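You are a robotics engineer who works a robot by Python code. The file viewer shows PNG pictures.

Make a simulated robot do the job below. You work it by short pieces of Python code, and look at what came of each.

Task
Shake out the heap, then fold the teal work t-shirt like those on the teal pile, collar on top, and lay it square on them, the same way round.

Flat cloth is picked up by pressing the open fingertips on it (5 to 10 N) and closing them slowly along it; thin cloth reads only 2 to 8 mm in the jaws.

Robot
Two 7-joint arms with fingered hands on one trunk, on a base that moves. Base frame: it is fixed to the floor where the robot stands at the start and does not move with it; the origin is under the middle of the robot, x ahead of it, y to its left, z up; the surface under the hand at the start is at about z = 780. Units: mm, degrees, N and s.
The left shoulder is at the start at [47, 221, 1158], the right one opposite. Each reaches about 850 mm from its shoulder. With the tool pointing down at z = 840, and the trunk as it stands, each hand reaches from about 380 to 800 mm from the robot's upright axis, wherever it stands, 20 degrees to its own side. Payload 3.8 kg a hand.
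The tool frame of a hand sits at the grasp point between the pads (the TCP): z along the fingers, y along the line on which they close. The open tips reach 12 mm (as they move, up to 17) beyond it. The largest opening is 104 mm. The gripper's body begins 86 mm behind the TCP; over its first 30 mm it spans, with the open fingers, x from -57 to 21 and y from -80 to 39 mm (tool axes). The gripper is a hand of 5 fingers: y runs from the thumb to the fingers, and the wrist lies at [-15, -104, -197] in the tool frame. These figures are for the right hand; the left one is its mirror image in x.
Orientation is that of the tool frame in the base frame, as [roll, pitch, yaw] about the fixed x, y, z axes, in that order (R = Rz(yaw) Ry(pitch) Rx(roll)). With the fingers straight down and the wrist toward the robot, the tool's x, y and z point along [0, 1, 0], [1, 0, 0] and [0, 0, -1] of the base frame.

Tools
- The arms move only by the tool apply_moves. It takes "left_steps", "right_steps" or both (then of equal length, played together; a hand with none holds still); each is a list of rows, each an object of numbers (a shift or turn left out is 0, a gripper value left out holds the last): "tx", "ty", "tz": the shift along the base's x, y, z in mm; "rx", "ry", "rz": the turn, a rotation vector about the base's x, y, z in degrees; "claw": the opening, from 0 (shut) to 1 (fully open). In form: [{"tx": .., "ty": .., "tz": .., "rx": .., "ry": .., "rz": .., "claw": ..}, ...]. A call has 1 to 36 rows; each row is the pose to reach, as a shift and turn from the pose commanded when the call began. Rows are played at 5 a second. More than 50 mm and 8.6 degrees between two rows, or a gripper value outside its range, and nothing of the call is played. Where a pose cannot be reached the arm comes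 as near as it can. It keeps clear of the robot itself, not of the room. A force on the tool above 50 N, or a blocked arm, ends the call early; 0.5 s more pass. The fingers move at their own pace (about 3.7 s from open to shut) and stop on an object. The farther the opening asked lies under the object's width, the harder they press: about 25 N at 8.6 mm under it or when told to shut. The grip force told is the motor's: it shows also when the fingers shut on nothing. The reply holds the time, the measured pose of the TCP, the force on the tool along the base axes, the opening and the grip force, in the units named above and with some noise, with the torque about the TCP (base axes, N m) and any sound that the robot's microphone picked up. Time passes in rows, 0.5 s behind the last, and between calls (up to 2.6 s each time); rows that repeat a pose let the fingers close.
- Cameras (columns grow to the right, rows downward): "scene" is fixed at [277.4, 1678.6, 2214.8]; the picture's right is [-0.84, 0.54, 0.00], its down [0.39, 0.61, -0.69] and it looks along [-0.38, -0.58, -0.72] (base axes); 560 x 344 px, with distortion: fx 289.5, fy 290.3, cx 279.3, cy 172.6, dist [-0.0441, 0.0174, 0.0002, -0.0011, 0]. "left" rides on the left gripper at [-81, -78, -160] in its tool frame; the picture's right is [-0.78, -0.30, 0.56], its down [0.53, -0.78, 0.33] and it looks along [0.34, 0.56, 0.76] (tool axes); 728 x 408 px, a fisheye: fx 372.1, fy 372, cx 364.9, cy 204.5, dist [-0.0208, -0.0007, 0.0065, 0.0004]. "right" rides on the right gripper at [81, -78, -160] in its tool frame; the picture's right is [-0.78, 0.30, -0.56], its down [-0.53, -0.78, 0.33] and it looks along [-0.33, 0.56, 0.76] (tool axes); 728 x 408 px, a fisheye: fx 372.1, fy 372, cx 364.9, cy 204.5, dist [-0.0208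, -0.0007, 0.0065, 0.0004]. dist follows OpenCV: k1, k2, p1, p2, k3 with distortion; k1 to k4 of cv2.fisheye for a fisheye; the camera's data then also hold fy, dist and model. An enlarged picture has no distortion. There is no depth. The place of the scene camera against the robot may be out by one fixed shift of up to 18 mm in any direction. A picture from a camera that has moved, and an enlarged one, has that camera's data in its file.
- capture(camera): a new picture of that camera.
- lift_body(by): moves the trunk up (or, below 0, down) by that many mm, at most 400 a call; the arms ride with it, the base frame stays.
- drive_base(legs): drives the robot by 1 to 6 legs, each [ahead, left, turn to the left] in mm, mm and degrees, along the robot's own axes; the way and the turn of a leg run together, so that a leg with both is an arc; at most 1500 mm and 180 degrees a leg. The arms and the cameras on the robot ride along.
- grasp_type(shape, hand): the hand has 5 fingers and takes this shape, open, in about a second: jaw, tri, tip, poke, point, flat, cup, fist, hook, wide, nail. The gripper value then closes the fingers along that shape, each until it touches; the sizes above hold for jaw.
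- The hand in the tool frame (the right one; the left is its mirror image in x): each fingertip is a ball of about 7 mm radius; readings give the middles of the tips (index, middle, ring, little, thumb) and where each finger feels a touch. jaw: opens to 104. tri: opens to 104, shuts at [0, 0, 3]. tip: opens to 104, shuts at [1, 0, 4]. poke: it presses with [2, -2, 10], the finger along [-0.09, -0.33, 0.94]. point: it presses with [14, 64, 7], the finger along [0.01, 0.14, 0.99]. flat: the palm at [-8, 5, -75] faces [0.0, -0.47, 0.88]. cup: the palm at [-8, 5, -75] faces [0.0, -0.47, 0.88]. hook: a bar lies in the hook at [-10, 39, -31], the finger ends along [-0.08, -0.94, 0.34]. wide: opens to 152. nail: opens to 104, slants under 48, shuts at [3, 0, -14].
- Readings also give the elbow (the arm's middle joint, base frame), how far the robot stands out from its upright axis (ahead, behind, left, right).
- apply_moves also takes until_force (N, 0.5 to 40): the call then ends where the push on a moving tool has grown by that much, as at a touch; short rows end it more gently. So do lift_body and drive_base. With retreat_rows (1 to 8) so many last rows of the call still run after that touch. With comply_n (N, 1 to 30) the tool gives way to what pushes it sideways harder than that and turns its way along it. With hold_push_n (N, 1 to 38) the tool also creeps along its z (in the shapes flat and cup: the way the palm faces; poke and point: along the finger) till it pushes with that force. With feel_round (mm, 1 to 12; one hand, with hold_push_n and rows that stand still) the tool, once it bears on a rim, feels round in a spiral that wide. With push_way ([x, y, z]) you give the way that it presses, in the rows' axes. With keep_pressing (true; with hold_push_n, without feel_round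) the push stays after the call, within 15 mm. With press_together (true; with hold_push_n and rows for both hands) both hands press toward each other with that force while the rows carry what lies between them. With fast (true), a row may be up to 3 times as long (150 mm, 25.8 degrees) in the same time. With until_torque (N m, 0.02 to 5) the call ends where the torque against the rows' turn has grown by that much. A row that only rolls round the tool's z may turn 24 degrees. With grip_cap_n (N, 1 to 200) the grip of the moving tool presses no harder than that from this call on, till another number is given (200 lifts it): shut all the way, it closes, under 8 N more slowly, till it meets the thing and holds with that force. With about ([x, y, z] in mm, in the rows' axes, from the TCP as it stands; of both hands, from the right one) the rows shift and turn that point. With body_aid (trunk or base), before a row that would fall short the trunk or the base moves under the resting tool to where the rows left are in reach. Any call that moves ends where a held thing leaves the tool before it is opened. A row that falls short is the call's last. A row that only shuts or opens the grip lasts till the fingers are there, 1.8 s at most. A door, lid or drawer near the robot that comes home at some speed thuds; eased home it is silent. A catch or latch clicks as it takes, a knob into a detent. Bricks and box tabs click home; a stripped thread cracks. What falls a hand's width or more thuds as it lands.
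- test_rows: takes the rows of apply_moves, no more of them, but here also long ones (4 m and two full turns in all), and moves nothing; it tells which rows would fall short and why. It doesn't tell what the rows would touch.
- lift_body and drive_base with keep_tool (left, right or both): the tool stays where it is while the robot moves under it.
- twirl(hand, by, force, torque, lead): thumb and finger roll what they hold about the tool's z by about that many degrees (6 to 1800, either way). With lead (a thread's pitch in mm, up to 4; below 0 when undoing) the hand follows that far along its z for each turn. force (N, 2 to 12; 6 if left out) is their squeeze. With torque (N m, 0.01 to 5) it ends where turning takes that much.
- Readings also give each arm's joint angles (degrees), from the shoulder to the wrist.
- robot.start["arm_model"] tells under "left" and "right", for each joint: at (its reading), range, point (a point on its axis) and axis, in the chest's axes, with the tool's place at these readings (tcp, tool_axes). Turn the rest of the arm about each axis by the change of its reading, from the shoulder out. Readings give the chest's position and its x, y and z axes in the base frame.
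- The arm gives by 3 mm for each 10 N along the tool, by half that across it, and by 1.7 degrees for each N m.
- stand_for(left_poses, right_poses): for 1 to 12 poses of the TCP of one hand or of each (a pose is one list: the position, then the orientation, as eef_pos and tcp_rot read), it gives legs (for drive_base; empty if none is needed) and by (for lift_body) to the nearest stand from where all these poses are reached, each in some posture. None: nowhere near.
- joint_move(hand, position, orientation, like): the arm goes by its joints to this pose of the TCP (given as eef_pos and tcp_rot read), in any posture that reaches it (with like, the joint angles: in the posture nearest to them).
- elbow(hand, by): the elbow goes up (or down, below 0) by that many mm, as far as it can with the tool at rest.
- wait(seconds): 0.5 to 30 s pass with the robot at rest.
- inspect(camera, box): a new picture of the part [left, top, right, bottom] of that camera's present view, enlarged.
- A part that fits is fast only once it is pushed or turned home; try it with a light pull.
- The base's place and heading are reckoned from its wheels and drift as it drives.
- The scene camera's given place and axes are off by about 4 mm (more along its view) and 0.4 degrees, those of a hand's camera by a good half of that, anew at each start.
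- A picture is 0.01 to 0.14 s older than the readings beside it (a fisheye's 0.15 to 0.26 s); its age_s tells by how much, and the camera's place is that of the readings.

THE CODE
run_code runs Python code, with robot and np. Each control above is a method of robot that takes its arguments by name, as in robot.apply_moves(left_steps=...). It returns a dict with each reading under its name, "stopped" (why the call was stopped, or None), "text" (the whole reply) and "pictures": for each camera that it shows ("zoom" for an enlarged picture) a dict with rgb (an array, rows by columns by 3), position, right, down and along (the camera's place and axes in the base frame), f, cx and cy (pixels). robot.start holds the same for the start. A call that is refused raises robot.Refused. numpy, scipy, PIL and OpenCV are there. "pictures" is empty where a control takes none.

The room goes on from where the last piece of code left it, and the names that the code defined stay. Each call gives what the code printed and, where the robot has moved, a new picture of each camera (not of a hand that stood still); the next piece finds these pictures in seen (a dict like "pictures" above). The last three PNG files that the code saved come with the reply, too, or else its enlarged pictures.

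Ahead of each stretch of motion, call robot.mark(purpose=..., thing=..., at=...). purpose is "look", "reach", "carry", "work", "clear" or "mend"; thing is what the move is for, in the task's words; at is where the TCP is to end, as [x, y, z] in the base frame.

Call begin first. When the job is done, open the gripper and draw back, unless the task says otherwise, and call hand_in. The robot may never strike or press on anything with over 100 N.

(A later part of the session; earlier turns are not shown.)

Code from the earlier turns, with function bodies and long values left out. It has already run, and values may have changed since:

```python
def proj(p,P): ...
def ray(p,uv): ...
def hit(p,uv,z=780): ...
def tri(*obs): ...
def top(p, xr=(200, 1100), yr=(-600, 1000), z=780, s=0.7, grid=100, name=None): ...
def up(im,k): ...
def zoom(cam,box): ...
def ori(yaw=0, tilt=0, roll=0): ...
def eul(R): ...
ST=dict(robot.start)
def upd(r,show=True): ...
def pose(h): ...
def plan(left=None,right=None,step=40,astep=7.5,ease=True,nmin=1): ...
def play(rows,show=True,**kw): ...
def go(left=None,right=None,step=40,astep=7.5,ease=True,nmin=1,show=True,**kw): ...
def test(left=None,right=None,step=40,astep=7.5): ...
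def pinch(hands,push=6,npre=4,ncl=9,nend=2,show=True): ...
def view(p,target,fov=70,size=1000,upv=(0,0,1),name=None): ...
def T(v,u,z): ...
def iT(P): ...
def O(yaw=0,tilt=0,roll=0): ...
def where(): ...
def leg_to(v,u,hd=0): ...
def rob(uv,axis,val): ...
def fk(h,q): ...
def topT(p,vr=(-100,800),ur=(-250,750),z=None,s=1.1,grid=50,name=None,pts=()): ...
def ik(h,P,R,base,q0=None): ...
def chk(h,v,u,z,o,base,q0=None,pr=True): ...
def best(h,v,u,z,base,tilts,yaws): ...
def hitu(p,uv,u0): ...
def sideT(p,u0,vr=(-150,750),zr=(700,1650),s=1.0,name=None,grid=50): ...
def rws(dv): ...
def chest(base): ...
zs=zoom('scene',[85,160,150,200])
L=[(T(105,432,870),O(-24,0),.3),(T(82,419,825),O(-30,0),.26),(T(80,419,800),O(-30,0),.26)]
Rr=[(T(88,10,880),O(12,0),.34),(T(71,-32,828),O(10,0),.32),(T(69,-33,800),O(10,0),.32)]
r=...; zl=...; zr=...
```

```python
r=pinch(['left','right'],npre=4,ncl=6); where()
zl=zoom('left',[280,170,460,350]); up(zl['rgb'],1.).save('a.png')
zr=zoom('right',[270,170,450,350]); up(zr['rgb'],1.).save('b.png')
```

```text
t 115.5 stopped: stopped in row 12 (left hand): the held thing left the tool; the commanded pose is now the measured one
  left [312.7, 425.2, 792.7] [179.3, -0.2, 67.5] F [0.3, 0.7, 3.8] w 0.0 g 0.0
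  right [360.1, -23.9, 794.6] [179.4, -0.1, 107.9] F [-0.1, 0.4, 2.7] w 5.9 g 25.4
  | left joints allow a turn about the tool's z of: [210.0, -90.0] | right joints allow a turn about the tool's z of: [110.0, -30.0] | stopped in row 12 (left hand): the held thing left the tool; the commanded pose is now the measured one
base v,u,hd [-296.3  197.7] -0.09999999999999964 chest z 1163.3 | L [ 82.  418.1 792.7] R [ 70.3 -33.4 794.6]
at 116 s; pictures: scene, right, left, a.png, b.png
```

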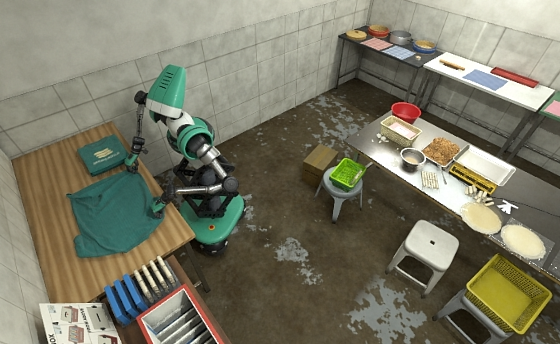

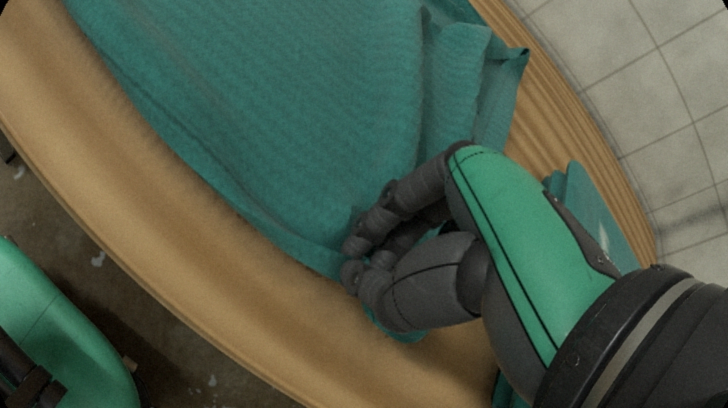

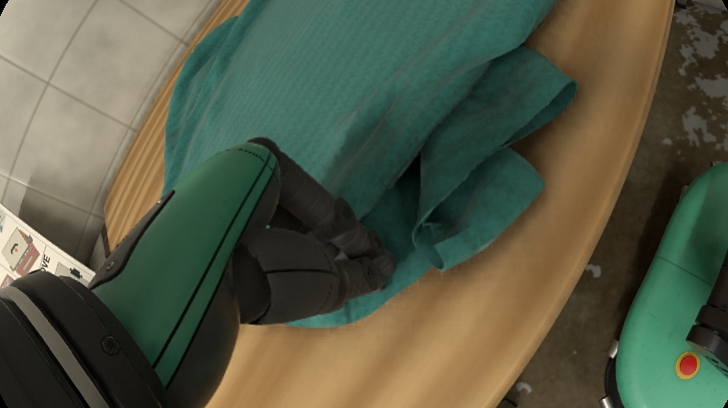

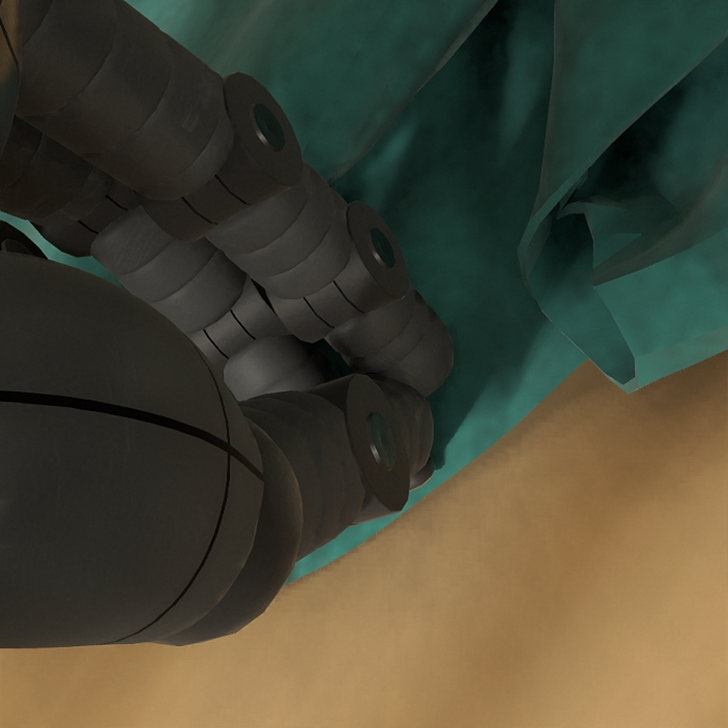

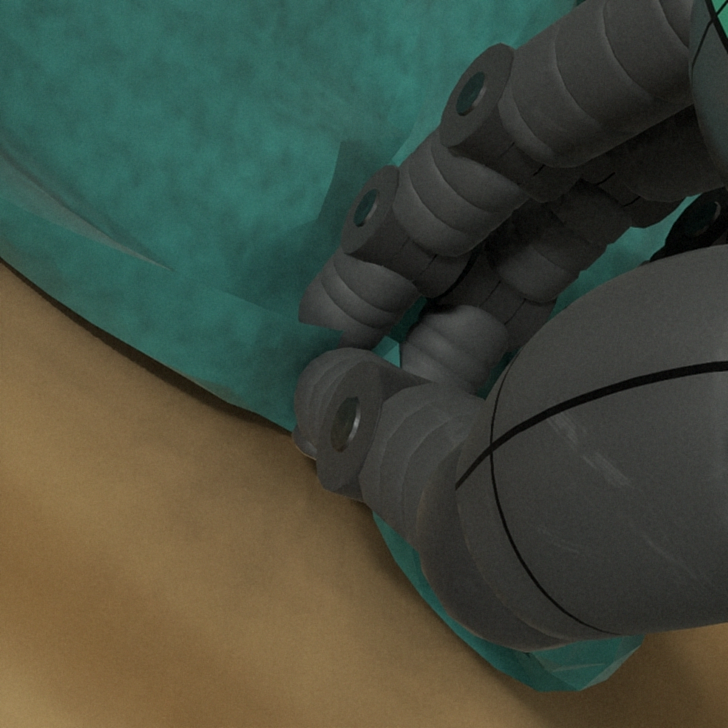

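```python
L=[(T(84,418,808),O(-25,0),.1),(T(90,418,818),O(-5,3),.38)]
r=test(L,None,step=10,astep=6)
robot.mark(purpose='mend',thing='pinch the near shoulder of the teal work t-shirt again',at=list(T(88,416,793)))
r=go(L,None,step=10,astep=6); where(); print(r['left_fingertips'],r['left_joint angles'])
zl=zoom('left',[300,130,600,380]); up(zl['rgb'],1.3).save('a.png')
topT(zl,vr=(0,200),ur=(280,520),z=787,s=4,grid=20,name='b.png');
```

```text
7 rows: every row is in reach
left fingertips at the last pose, as now bent (base frame): [[325.0, 419.0, 811.0], [322.0, 438.0, 812.0], [319.0, 454.0, 815.0], [320.0, 468.0, 828.0], [323.0, 428.0, 814.0]]
t 120.5 stopped: None
  left [319.6, 426.7, 816.3] [177.3, 0.2, 92.5] F [0.6, 0.1, -0.8] w 35.5 g 0.0
  right [360.1, -23.0, 794.9] [179.4, -0.1, 107.9] F [-0.3, 0.8, 3.4] w 1.6 g 24.9
  | left joints allow a turn about the tool's z of: [230.0, -80.0]
base v,u,hd [-296.3  197.7] -0.09999999999999964 chest z 1163.4 | L [ 89.  418.7 816.3] R [ 70.5 -32.5 794.9]
[[-6.5, 25.4, 3.9], [11.2, 25.9, 4.0], [28.0, 24.7, 1.7], [43.0, 29.0, -12.1], [0.9, -26.1, 2.7]] [-15.4, 27.7, 0.3, 139.9, 16.5, -74.0, 16.7]
at 121 s; pictures: scene, left, a.png, b.png
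```

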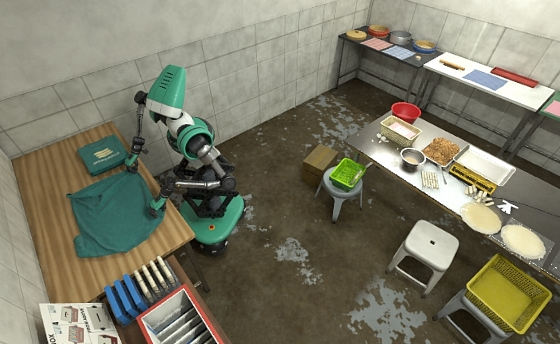

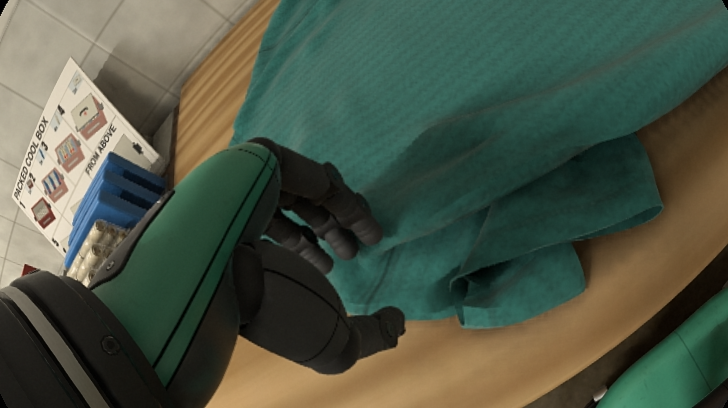

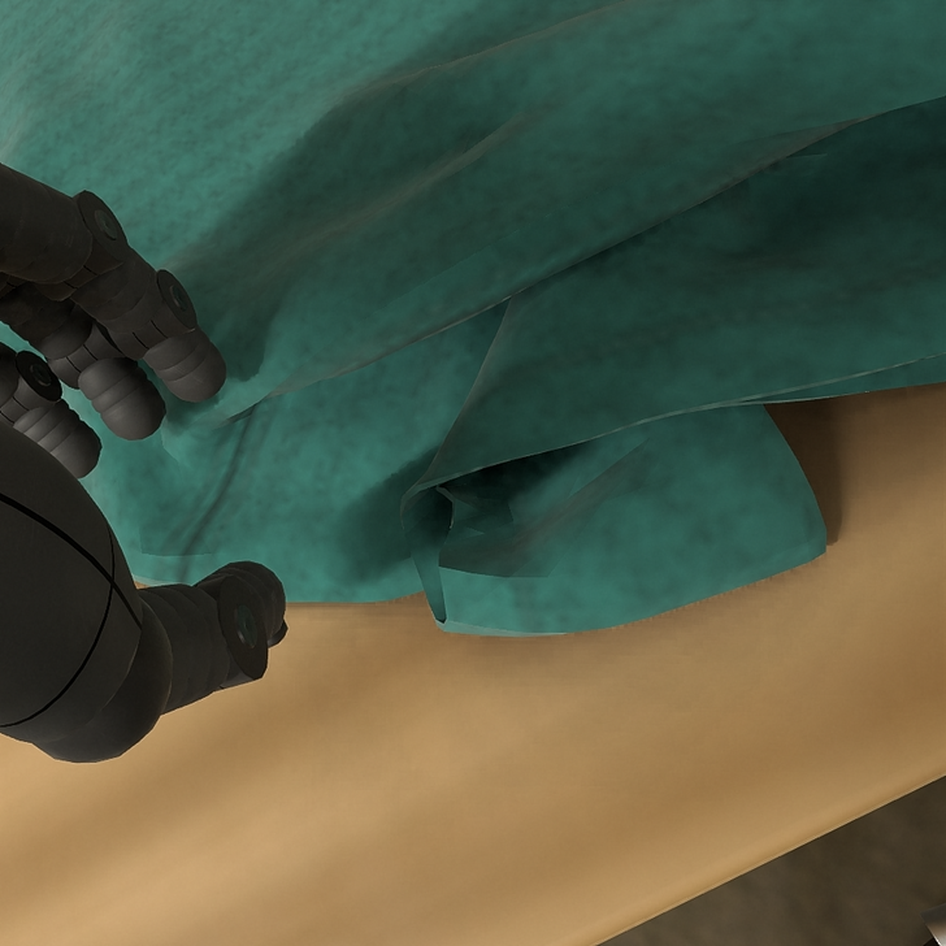

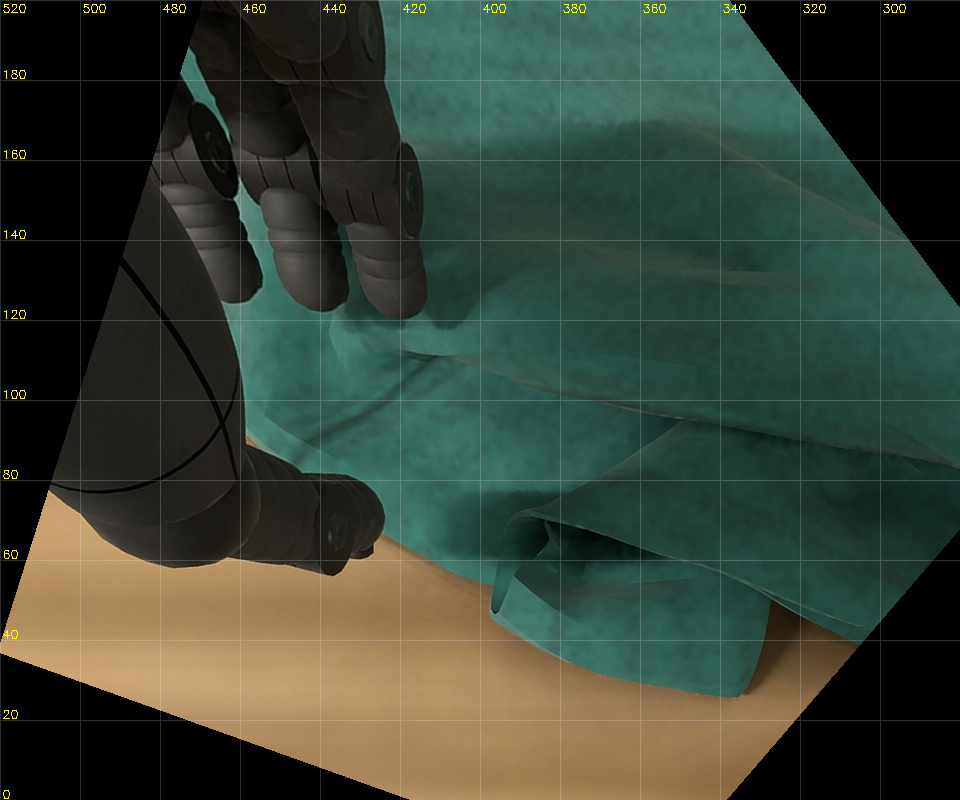

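```python
r=go([(T(89,414,799),O(-5,3),.38)],None,step=10,show=False)
r=pinch(['left'],push=7,npre=4,ncl=8); where()
zl=zoom('left',[280,170,460,350]); up(zl['rgb'],1.).save('a.png')
```

```text
t 126.3 stopped: None
  left [321.8, 422.5, 789.9] [176.4, -0.2, 92.4] F [0.5, 1.8, 8.3] w 8.6 g 25.2
  right [359.9, -23.3, 794.9] [179.4, -0.1, 107.9] F [0.4, 1.0, 3.1] w 1.6 g 25.2
  | left joints allow a turn about the tool's z of: [230.0, -60.0]
base v,u,hd [-296.3  197.7] -0.09999999999999964 chest z 1163.7 | L [ 90.6 414.2 789.9] R [ 70.2 -32.7 794.9]
at 126 s; pictures: scene, left, a.png
```

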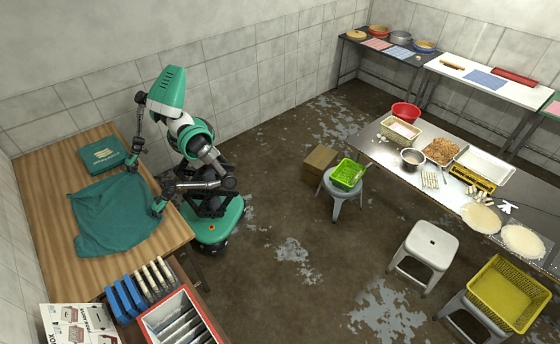

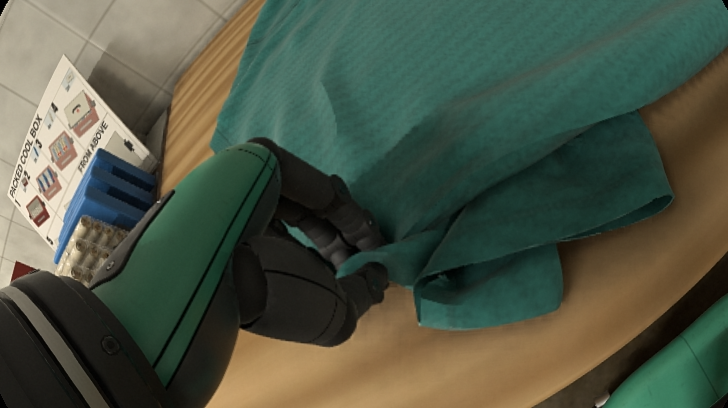

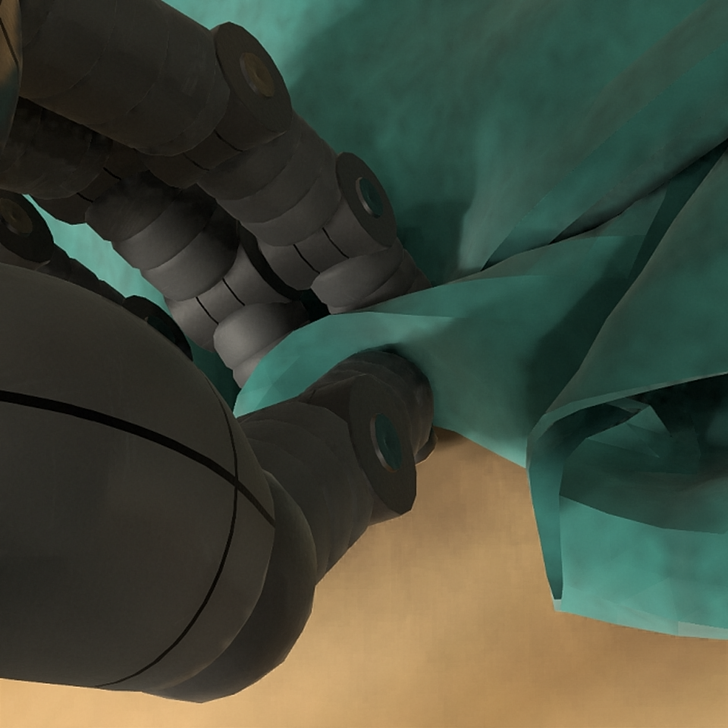

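```python
L=[(T(120,413,850),O(-5,6),0),(T(300,412,1040),O(-3,28),0),(T(510,411,1295),O(0,60),0)]
Rr=[(T(105,-33,860),O(9,4),0),(T(298,-33,1062),O(5,28),0),(T(510,-33,1320),O(0,60),0)]
r=test(L,Rr,step=30)
if 'every row is in reach' in r['text']:
    robot.mark(purpose='work',thing='hang the teal work t-shirt from its near side to straighten it',at=list(T(510,-33,1320)))
    r=go(L,Rr,step=30); where()
    zs=zoom('scene',[10,110,170,270]); up(zs['rgb'],2.2).save('a.png')
    zr=zoom('right',[0,250,380,408]); zl=zoom('left',[360,250,728,408])
    up(zr['rgb'],1.2).save('b.png'); up(zl['rgb'],1.2).save('c.png')
```

```text
25 rows: every row is in reach
left fingertips at the last pose, as now bent (base frame): [[748.0, 468.0, 1301.0], [743.0, 485.0, 1299.0], [738.0, 502.0, 1297.0], [727.0, 515.0, 1306.0], [736.0, 472.0, 1291.0]]
right fingertips at the last pose, as now bent (base frame): [[805.0, 38.0, 1326.0], [803.0, 23.0, 1323.0], [802.0, 7.0, 1322.0], [794.0, -9.0, 1329.0], [797.0, 33.0, 1320.0]]
t 132.6 stopped: None
  left [736.9, 473.6, 1291.0] [120.7, 0.3, 97.4] F [0.3, -0.6, -1.0] w 2.3 g 24.4
  right [795.6, 34.1, 1318.4] [120.3, 0.0, 97.7] F [0.2, 0.2, -0.8] w 1.6 g 25.1
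  | left joints allow a turn about the tool's z of: [70.0, -80.0] | right joints allow a turn about the tool's z of: [80.0, -20.0]
base v,u,hd [-296.3  197.7] -0.09999999999999964 chest z 1162.8 | L [ 508.9  410.7 1291. ] R [ 509.7  -32.7 1318.4]
at 134 s; pictures: scene, right, left, a.png, b.png, c.png
```

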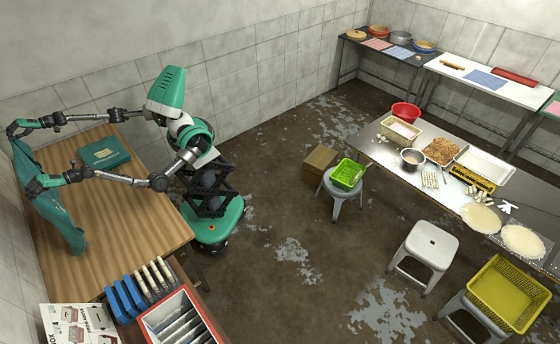

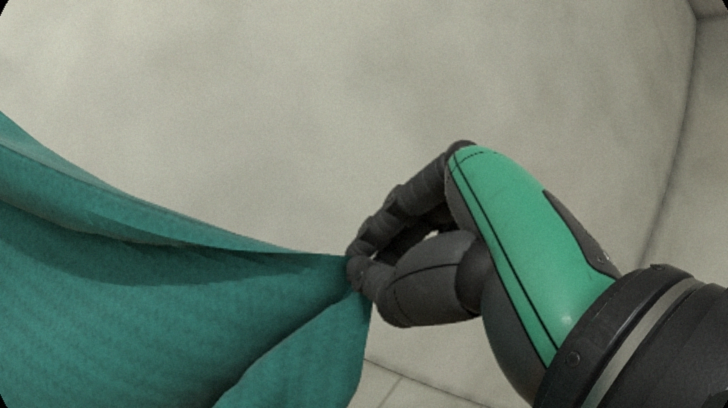

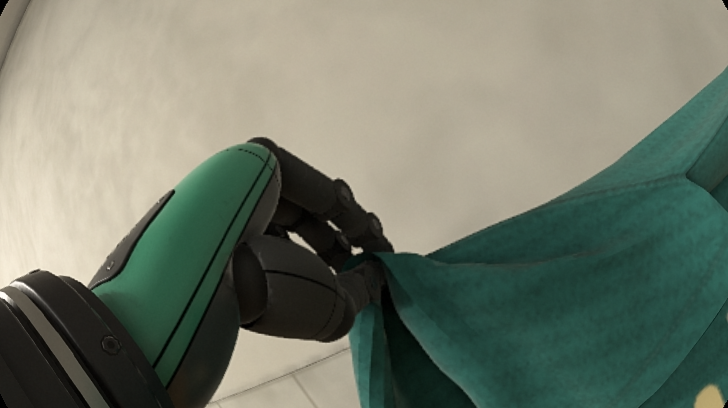

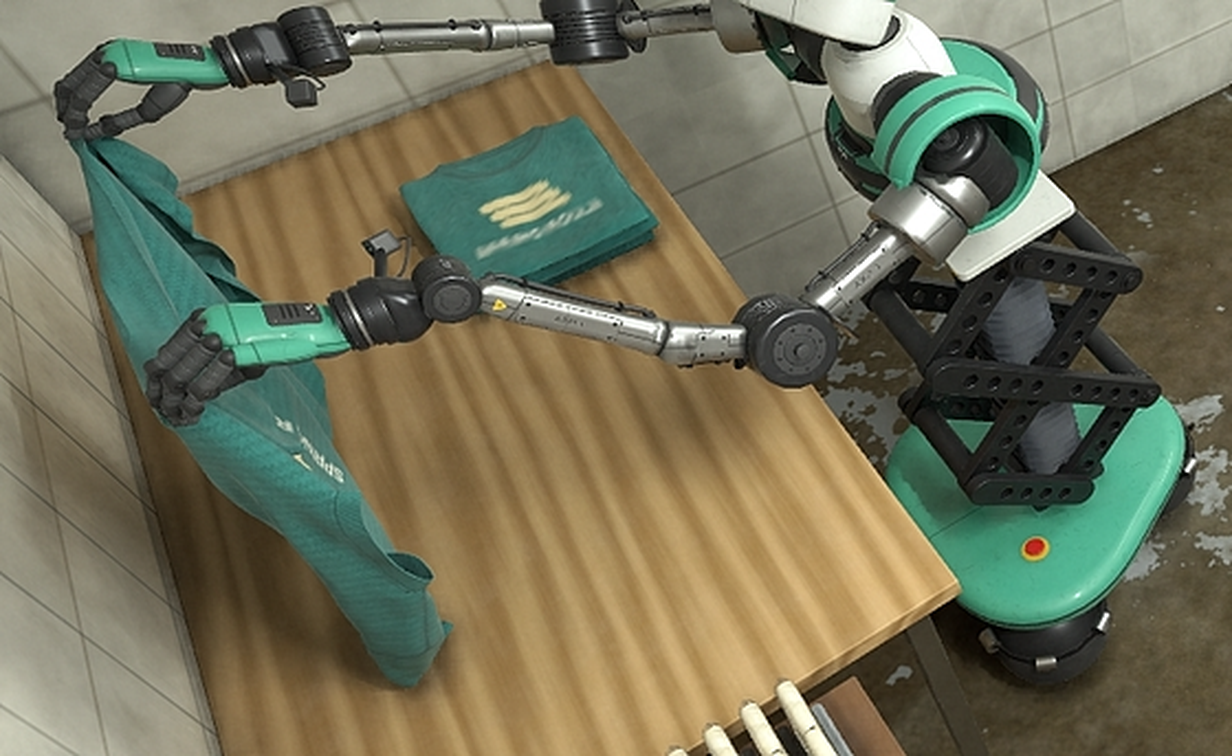

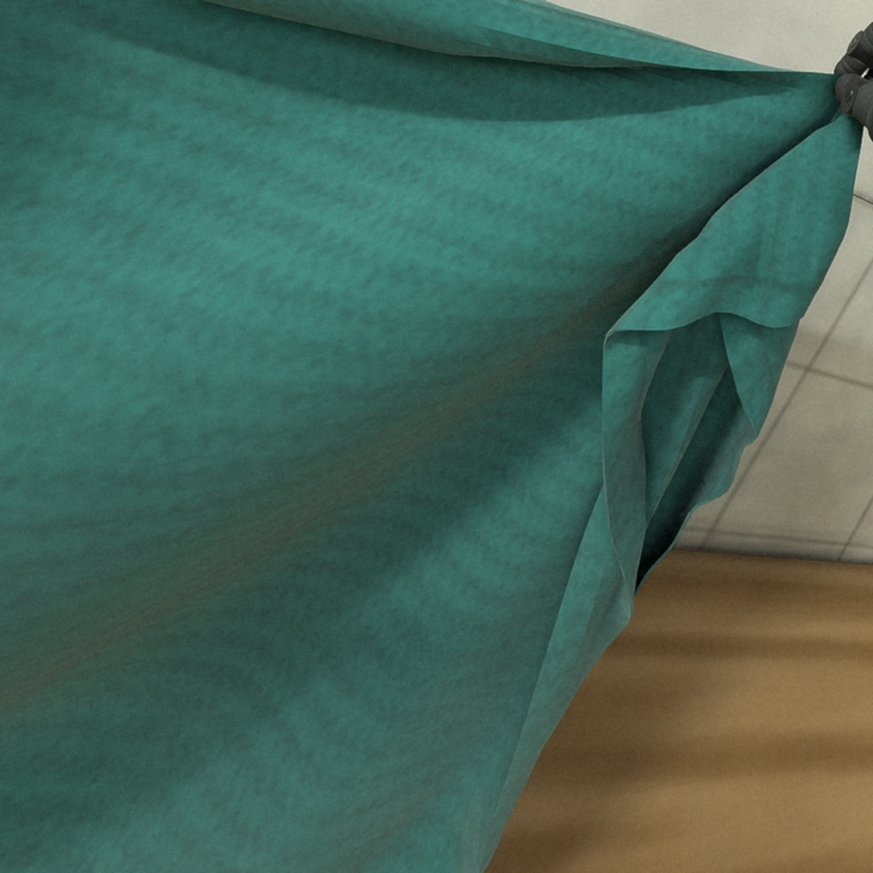

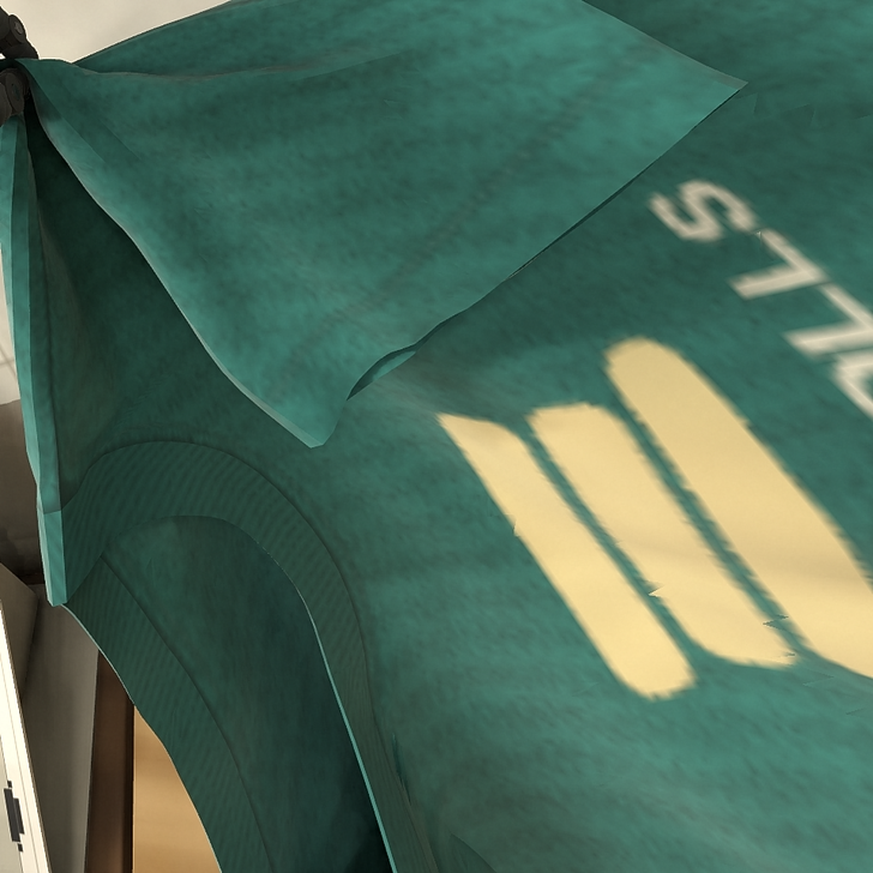

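```python
L=[(T(515,419,1340),O(0,64),0)]; Rr=[(T(515,-38,1367),O(0,64),0)]
r=test(L,Rr,step=20)
if 'every row is in reach' in r['text']:
    robot.mark(purpose='work',thing='lay the teal work t-shirt back down from its far sleeve',at=list(T(580,-38,1367)))
    r=go(L,Rr,step=20,show=False)
    upd(robot.drive_base(legs=[leg_to(-232,198,0)])); where(); print(ST['left_joint angles'],ST['right_joint angles'])
    zs=zoom('scene',[0,110,150,280]); up(zs['rgb'],2.2).save('a.png')
    zr=zoom('right',[100,380,380,408]); zl=zoom('left',[360,380,640,408])
    up(zr['rgb'],1.2).save('b.png'); up(zl['rgb'],1.2).save('c.png')
```

```text
5 rows: every row is in reach
left fingertips at the last pose, as now bent (base frame): [[752.0, 475.0, 1348.0], [747.0, 495.0, 1346.0], [741.0, 510.0, 1343.0], [729.0, 524.0, 1351.0], [743.0, 482.0, 1340.0]]
right fingertips at the last pose, as now bent (base frame): [[810.0, 33.0, 1375.0], [808.0, 18.0, 1371.0], [807.0, 3.0, 1370.0], [799.0, -13.0, 1377.0], [803.0, 29.0, 1368.0]]
t 138.2 stopped: None
  left [805.1, 492.1, 1339.7] [115.7, -0.2, 97.8] F [0.7, -0.5, -1.1] w 2.3 g 24.6
  right [865.5, 38.1, 1365.9] [116.0, -0.1, 97.5] F [0.1, 0.3, -1.2] w 1.6 g 25.1
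base v,u,hd [-231.3  192.3] 0.09999999999999964 chest z 1162.6 | L [ 578.9  420.1 1339.7] R [ 579.5  -37.9 1365.9]
[84.6, 12.7, -17.1, 61.0, 6.8, -34.5, 14.9] [100.2, 27.4, -52.3, 56.7, 18.4, -31.0, 40.7]
at 139 s; pictures: scene, right, left, a.png, b.png, c.png
```

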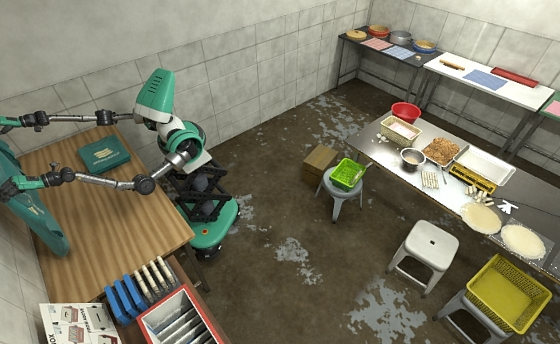

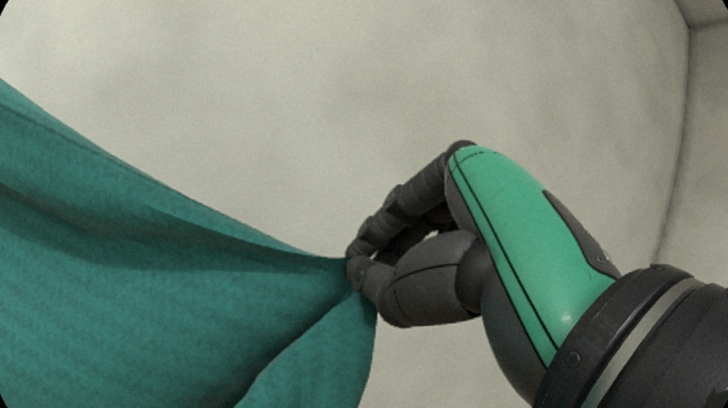

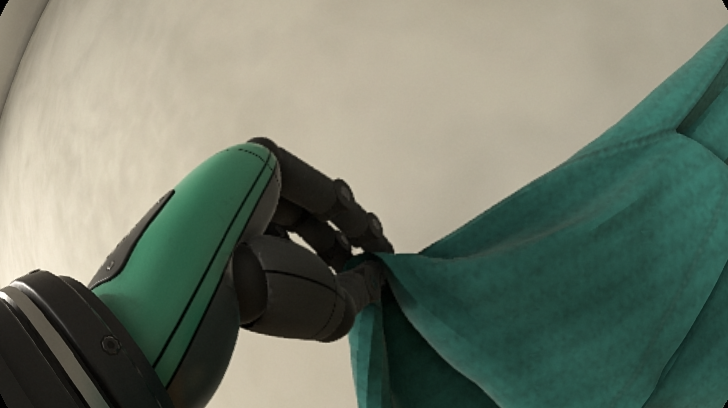

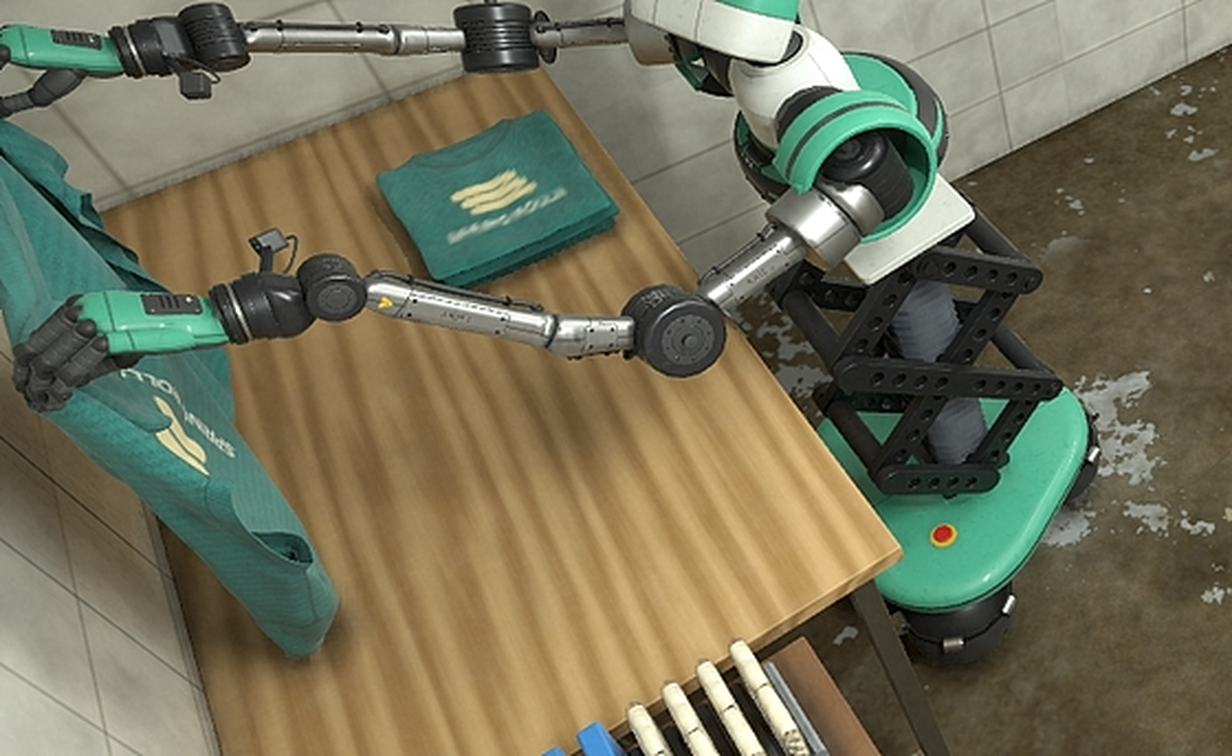

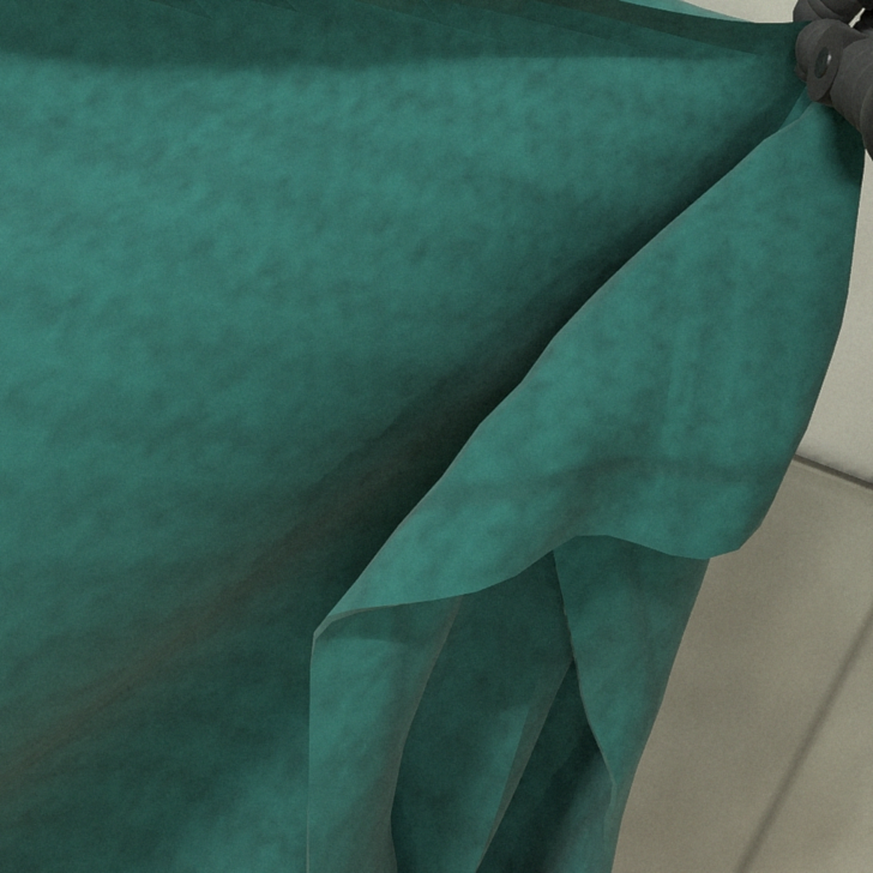

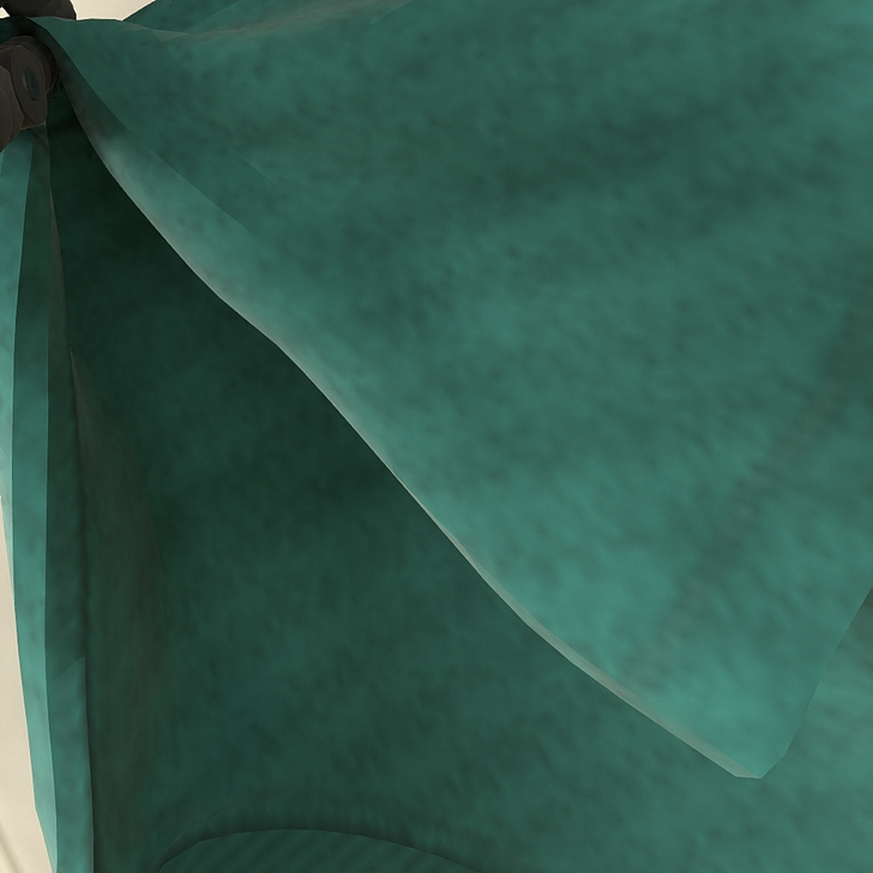

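```python
L=[(T(530,420,1305),O(0,60),0),(T(240,420,1045),O(0,25),0)]; Rr=[(T(530,-38,1331),O(0,60),0),(T(232,-38,1062),O(0,25),0)]
r=test(L,Rr,step=22)
if 'every row is in reach' in r['text']:
    r=go(L,Rr,step=22); where(); print(ST['left_joint angles'],ST['right_joint angles'])
    zs=zoom('scene',[40,140,180,280]); up(zs['rgb'],2.4).save('a.png'); topT(zs,vr=(-50,650),ur=(-220,620),s=1.4,name='b.png')
```

```text
23 rows: left hand would fall short: row 23 (row 23: joint 4 at its end (1 is at the shoulder); short by 10.0 mm and 1.0 degrees; the last pose is in reach with the trunk moved by 50.0 mm; with body_aid the robot looks for a place from which the rows are in reach)
right hand would fall short: row 22, 23 (row 22: joint 4 at its end (1 is at the shoulder); short by 10.0 mm and 1.0 degrees; the last pose is in reach with the trunk moved by 50.0 mm; with body_aid the robot looks for a place from which the rows are in reach)
left fingertips at the last pose, as now bent (base frame): [[481.0, 441.0, 1046.0], [475.0, 460.0, 1046.0], [469.0, 475.0, 1046.0], [463.0, 490.0, 1059.0], [468.0, 447.0, 1045.0]]
right fingertips at the last pose, as now bent (base frame): [[531.0, -3.0, 1064.0], [528.0, -18.0, 1063.0], [527.0, -33.0, 1064.0], [526.0, -49.0, 1076.0], [521.0, -7.0, 1063.0]]
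at 142 s; pictures: scene
```

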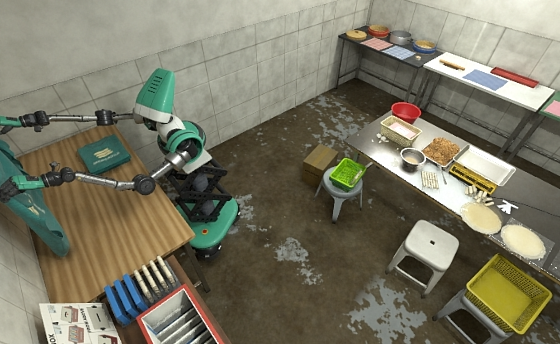

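```python
L=[(T(530,420,1305),O(0,58),0),(T(268,420,1070),O(0,15),0)]; Rr=[(T(530,-38,1331),O(0,58),0),(T(262,-38,1088),O(0,15),0)]
r=test(L,Rr,step=22)
if 'every row is in reach' in r['text']:
    r=go(L,Rr,step=22); where(); print(ST['left_joint angles'],ST['right_joint angles'])
    zs=zoom('scene',[40,140,180,280]); up(zs['rgb'],2.4).save('a.png'); topT(zs,vr=(-50,650),ur=(-220,620),s=1.4,name='b.png')
```

```text
21 rows: every row is in reach
left fingertips at the last pose, as now bent (base frame): [[509.0, 444.0, 1069.0], [503.0, 464.0, 1070.0], [497.0, 479.0, 1070.0], [493.0, 494.0, 1084.0], [496.0, 451.0, 1070.0]]
right fingertips at the last pose, as now bent (base frame): [[561.0, 1.0, 1088.0], [558.0, -14.0, 1088.0], [557.0, -30.0, 1090.0], [558.0, -45.0, 1102.0], [551.0, -3.0, 1089.0]]
t 147.8 stopped: None
  left [496.6, 450.2, 1069.9] [164.8, -0.2, 97.4] F [0.4, -0.2, -1.0] w 2.3 g 25.0
  right [549.9, -3.1, 1088.8] [164.9, 0.0, 97.3] F [0.0, 0.6, -0.5] w 1.6 g 25.5
  | left joints allow a turn about the tool's z of: [220.0, -20.0] | right joints allow a turn about the tool's z of: [120.0, -220.0]
base v,u,hd [-231.4  192.3] 0.09999999999999964 chest z 1162.4 | L [ 267.6  418.9 1069.9] R [ 261.2  -37.5 1088.8]
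[40.2, 28.0, -5.7, 132.1, 25.1, -106.3, 23.1] [76.4, 73.0, -48.6, 132.2, 56.6, -79.8, 55.1]
at 148 s; pictures: scene, right, left, a.png, b.png
```

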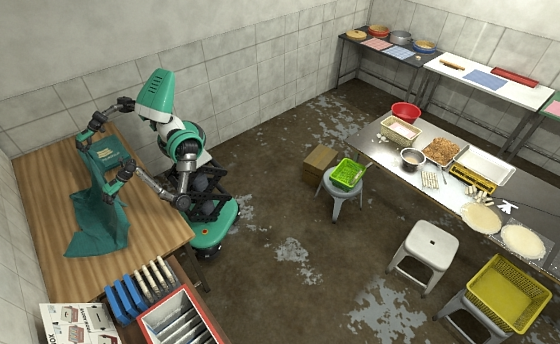

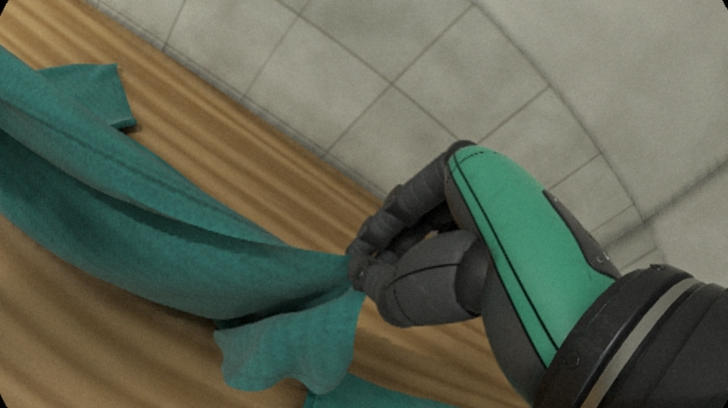

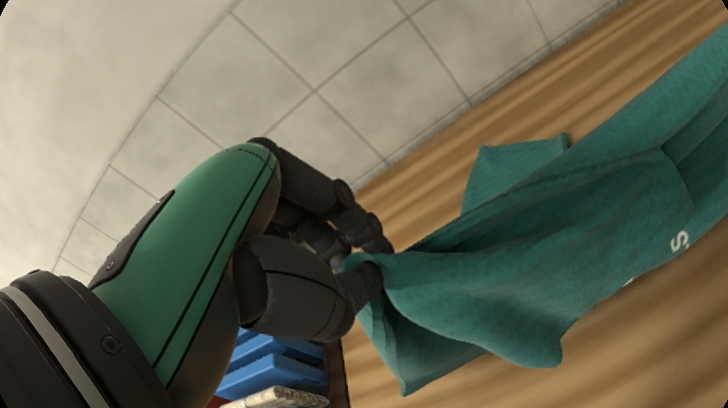

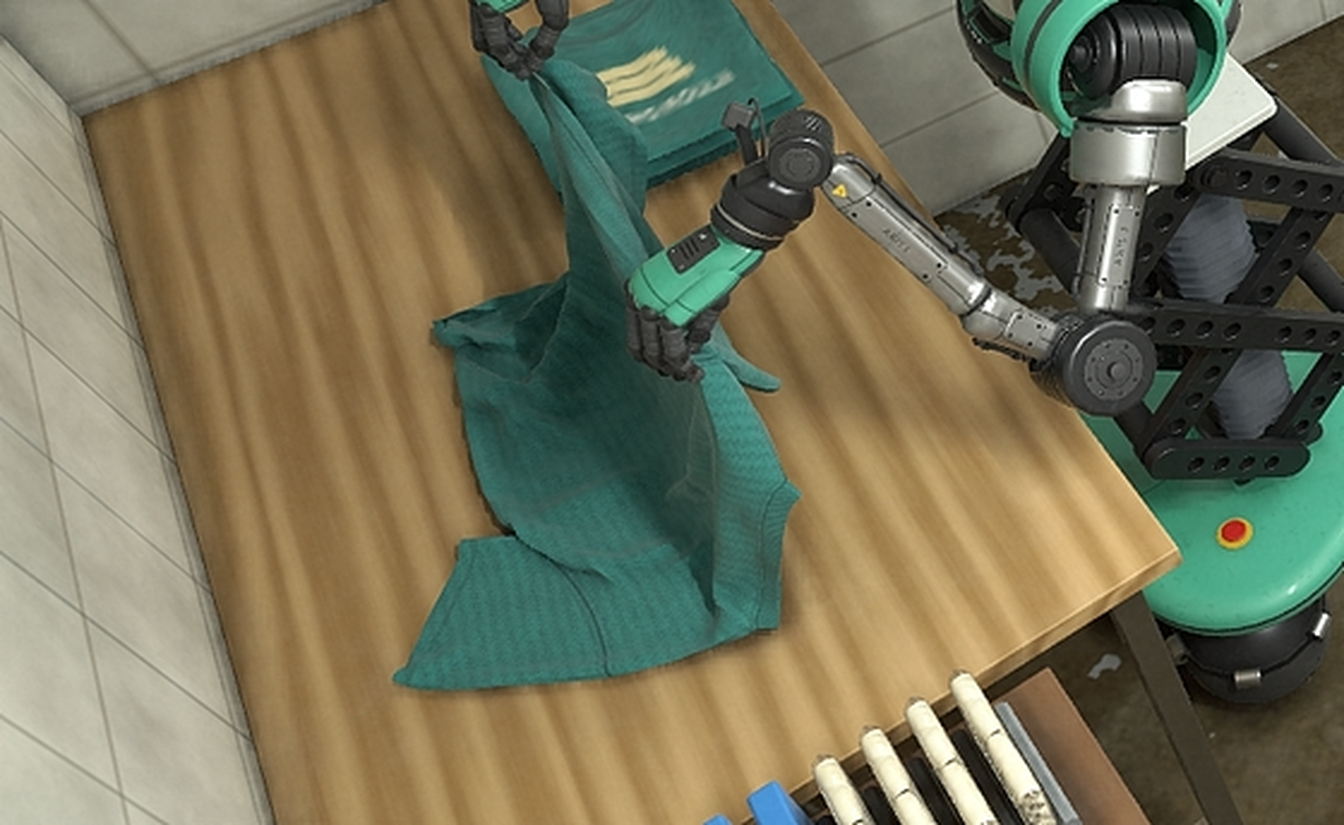

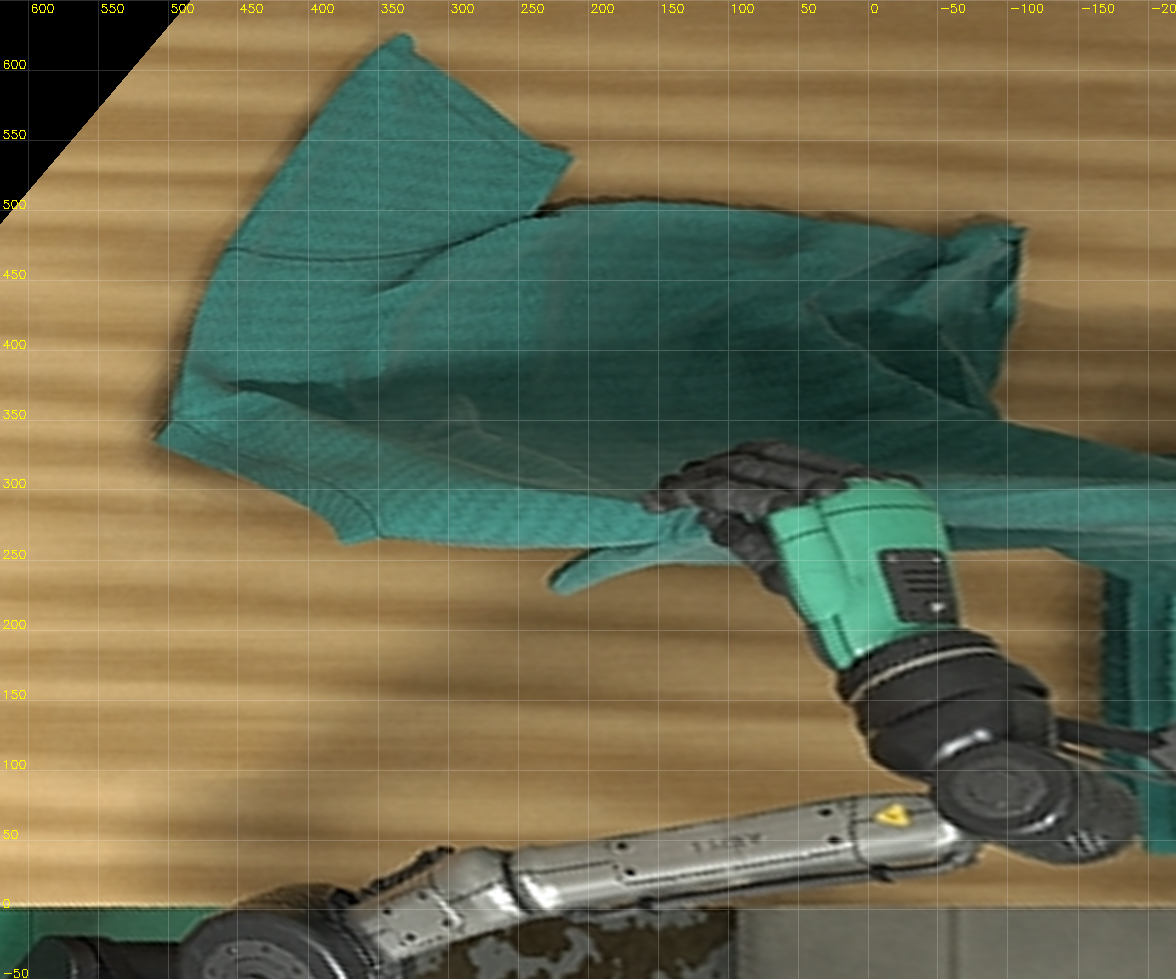

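```python
robot.mark(purpose='work',thing='draw the teal work t-shirt flat toward me',at=list(T(135,-38,1088)))
upd(robot.drive_base(legs=[leg_to(-362,192,0)])); where()
zs=zoom('scene',[50,140,190,275]); up(zs['rgb'],2.4).save('a.png'); topT(zs,vr=(-50,650),ur=(-220,620),s=1.4,name='b.png')
zs2=zoom('scene',[75,160,140,215]); up(zs2['rgb'],2).save('c.png')
```

```text
t 150.2 stopped: None
  left [367.9, 433.1, 1070.5] [164.8, -0.2, 97.3] F [0.4, -0.8, -0.8] w 2.3 g 25.7
  right [420.8, -20.6, 1088.7] [164.9, 0.0, 97.3] F [0.0, 0.7, -0.3] w 1.6 g 25.1
base v,u,hd [-359.4  194.4] -0.09999999999999964 chest z 1162.1 | L [ 137.7  418.7 1070.5] R [ 131.   -38.  1088.7]
at 152 s; pictures: scene, right, left, a.png, b.png, c.png
```

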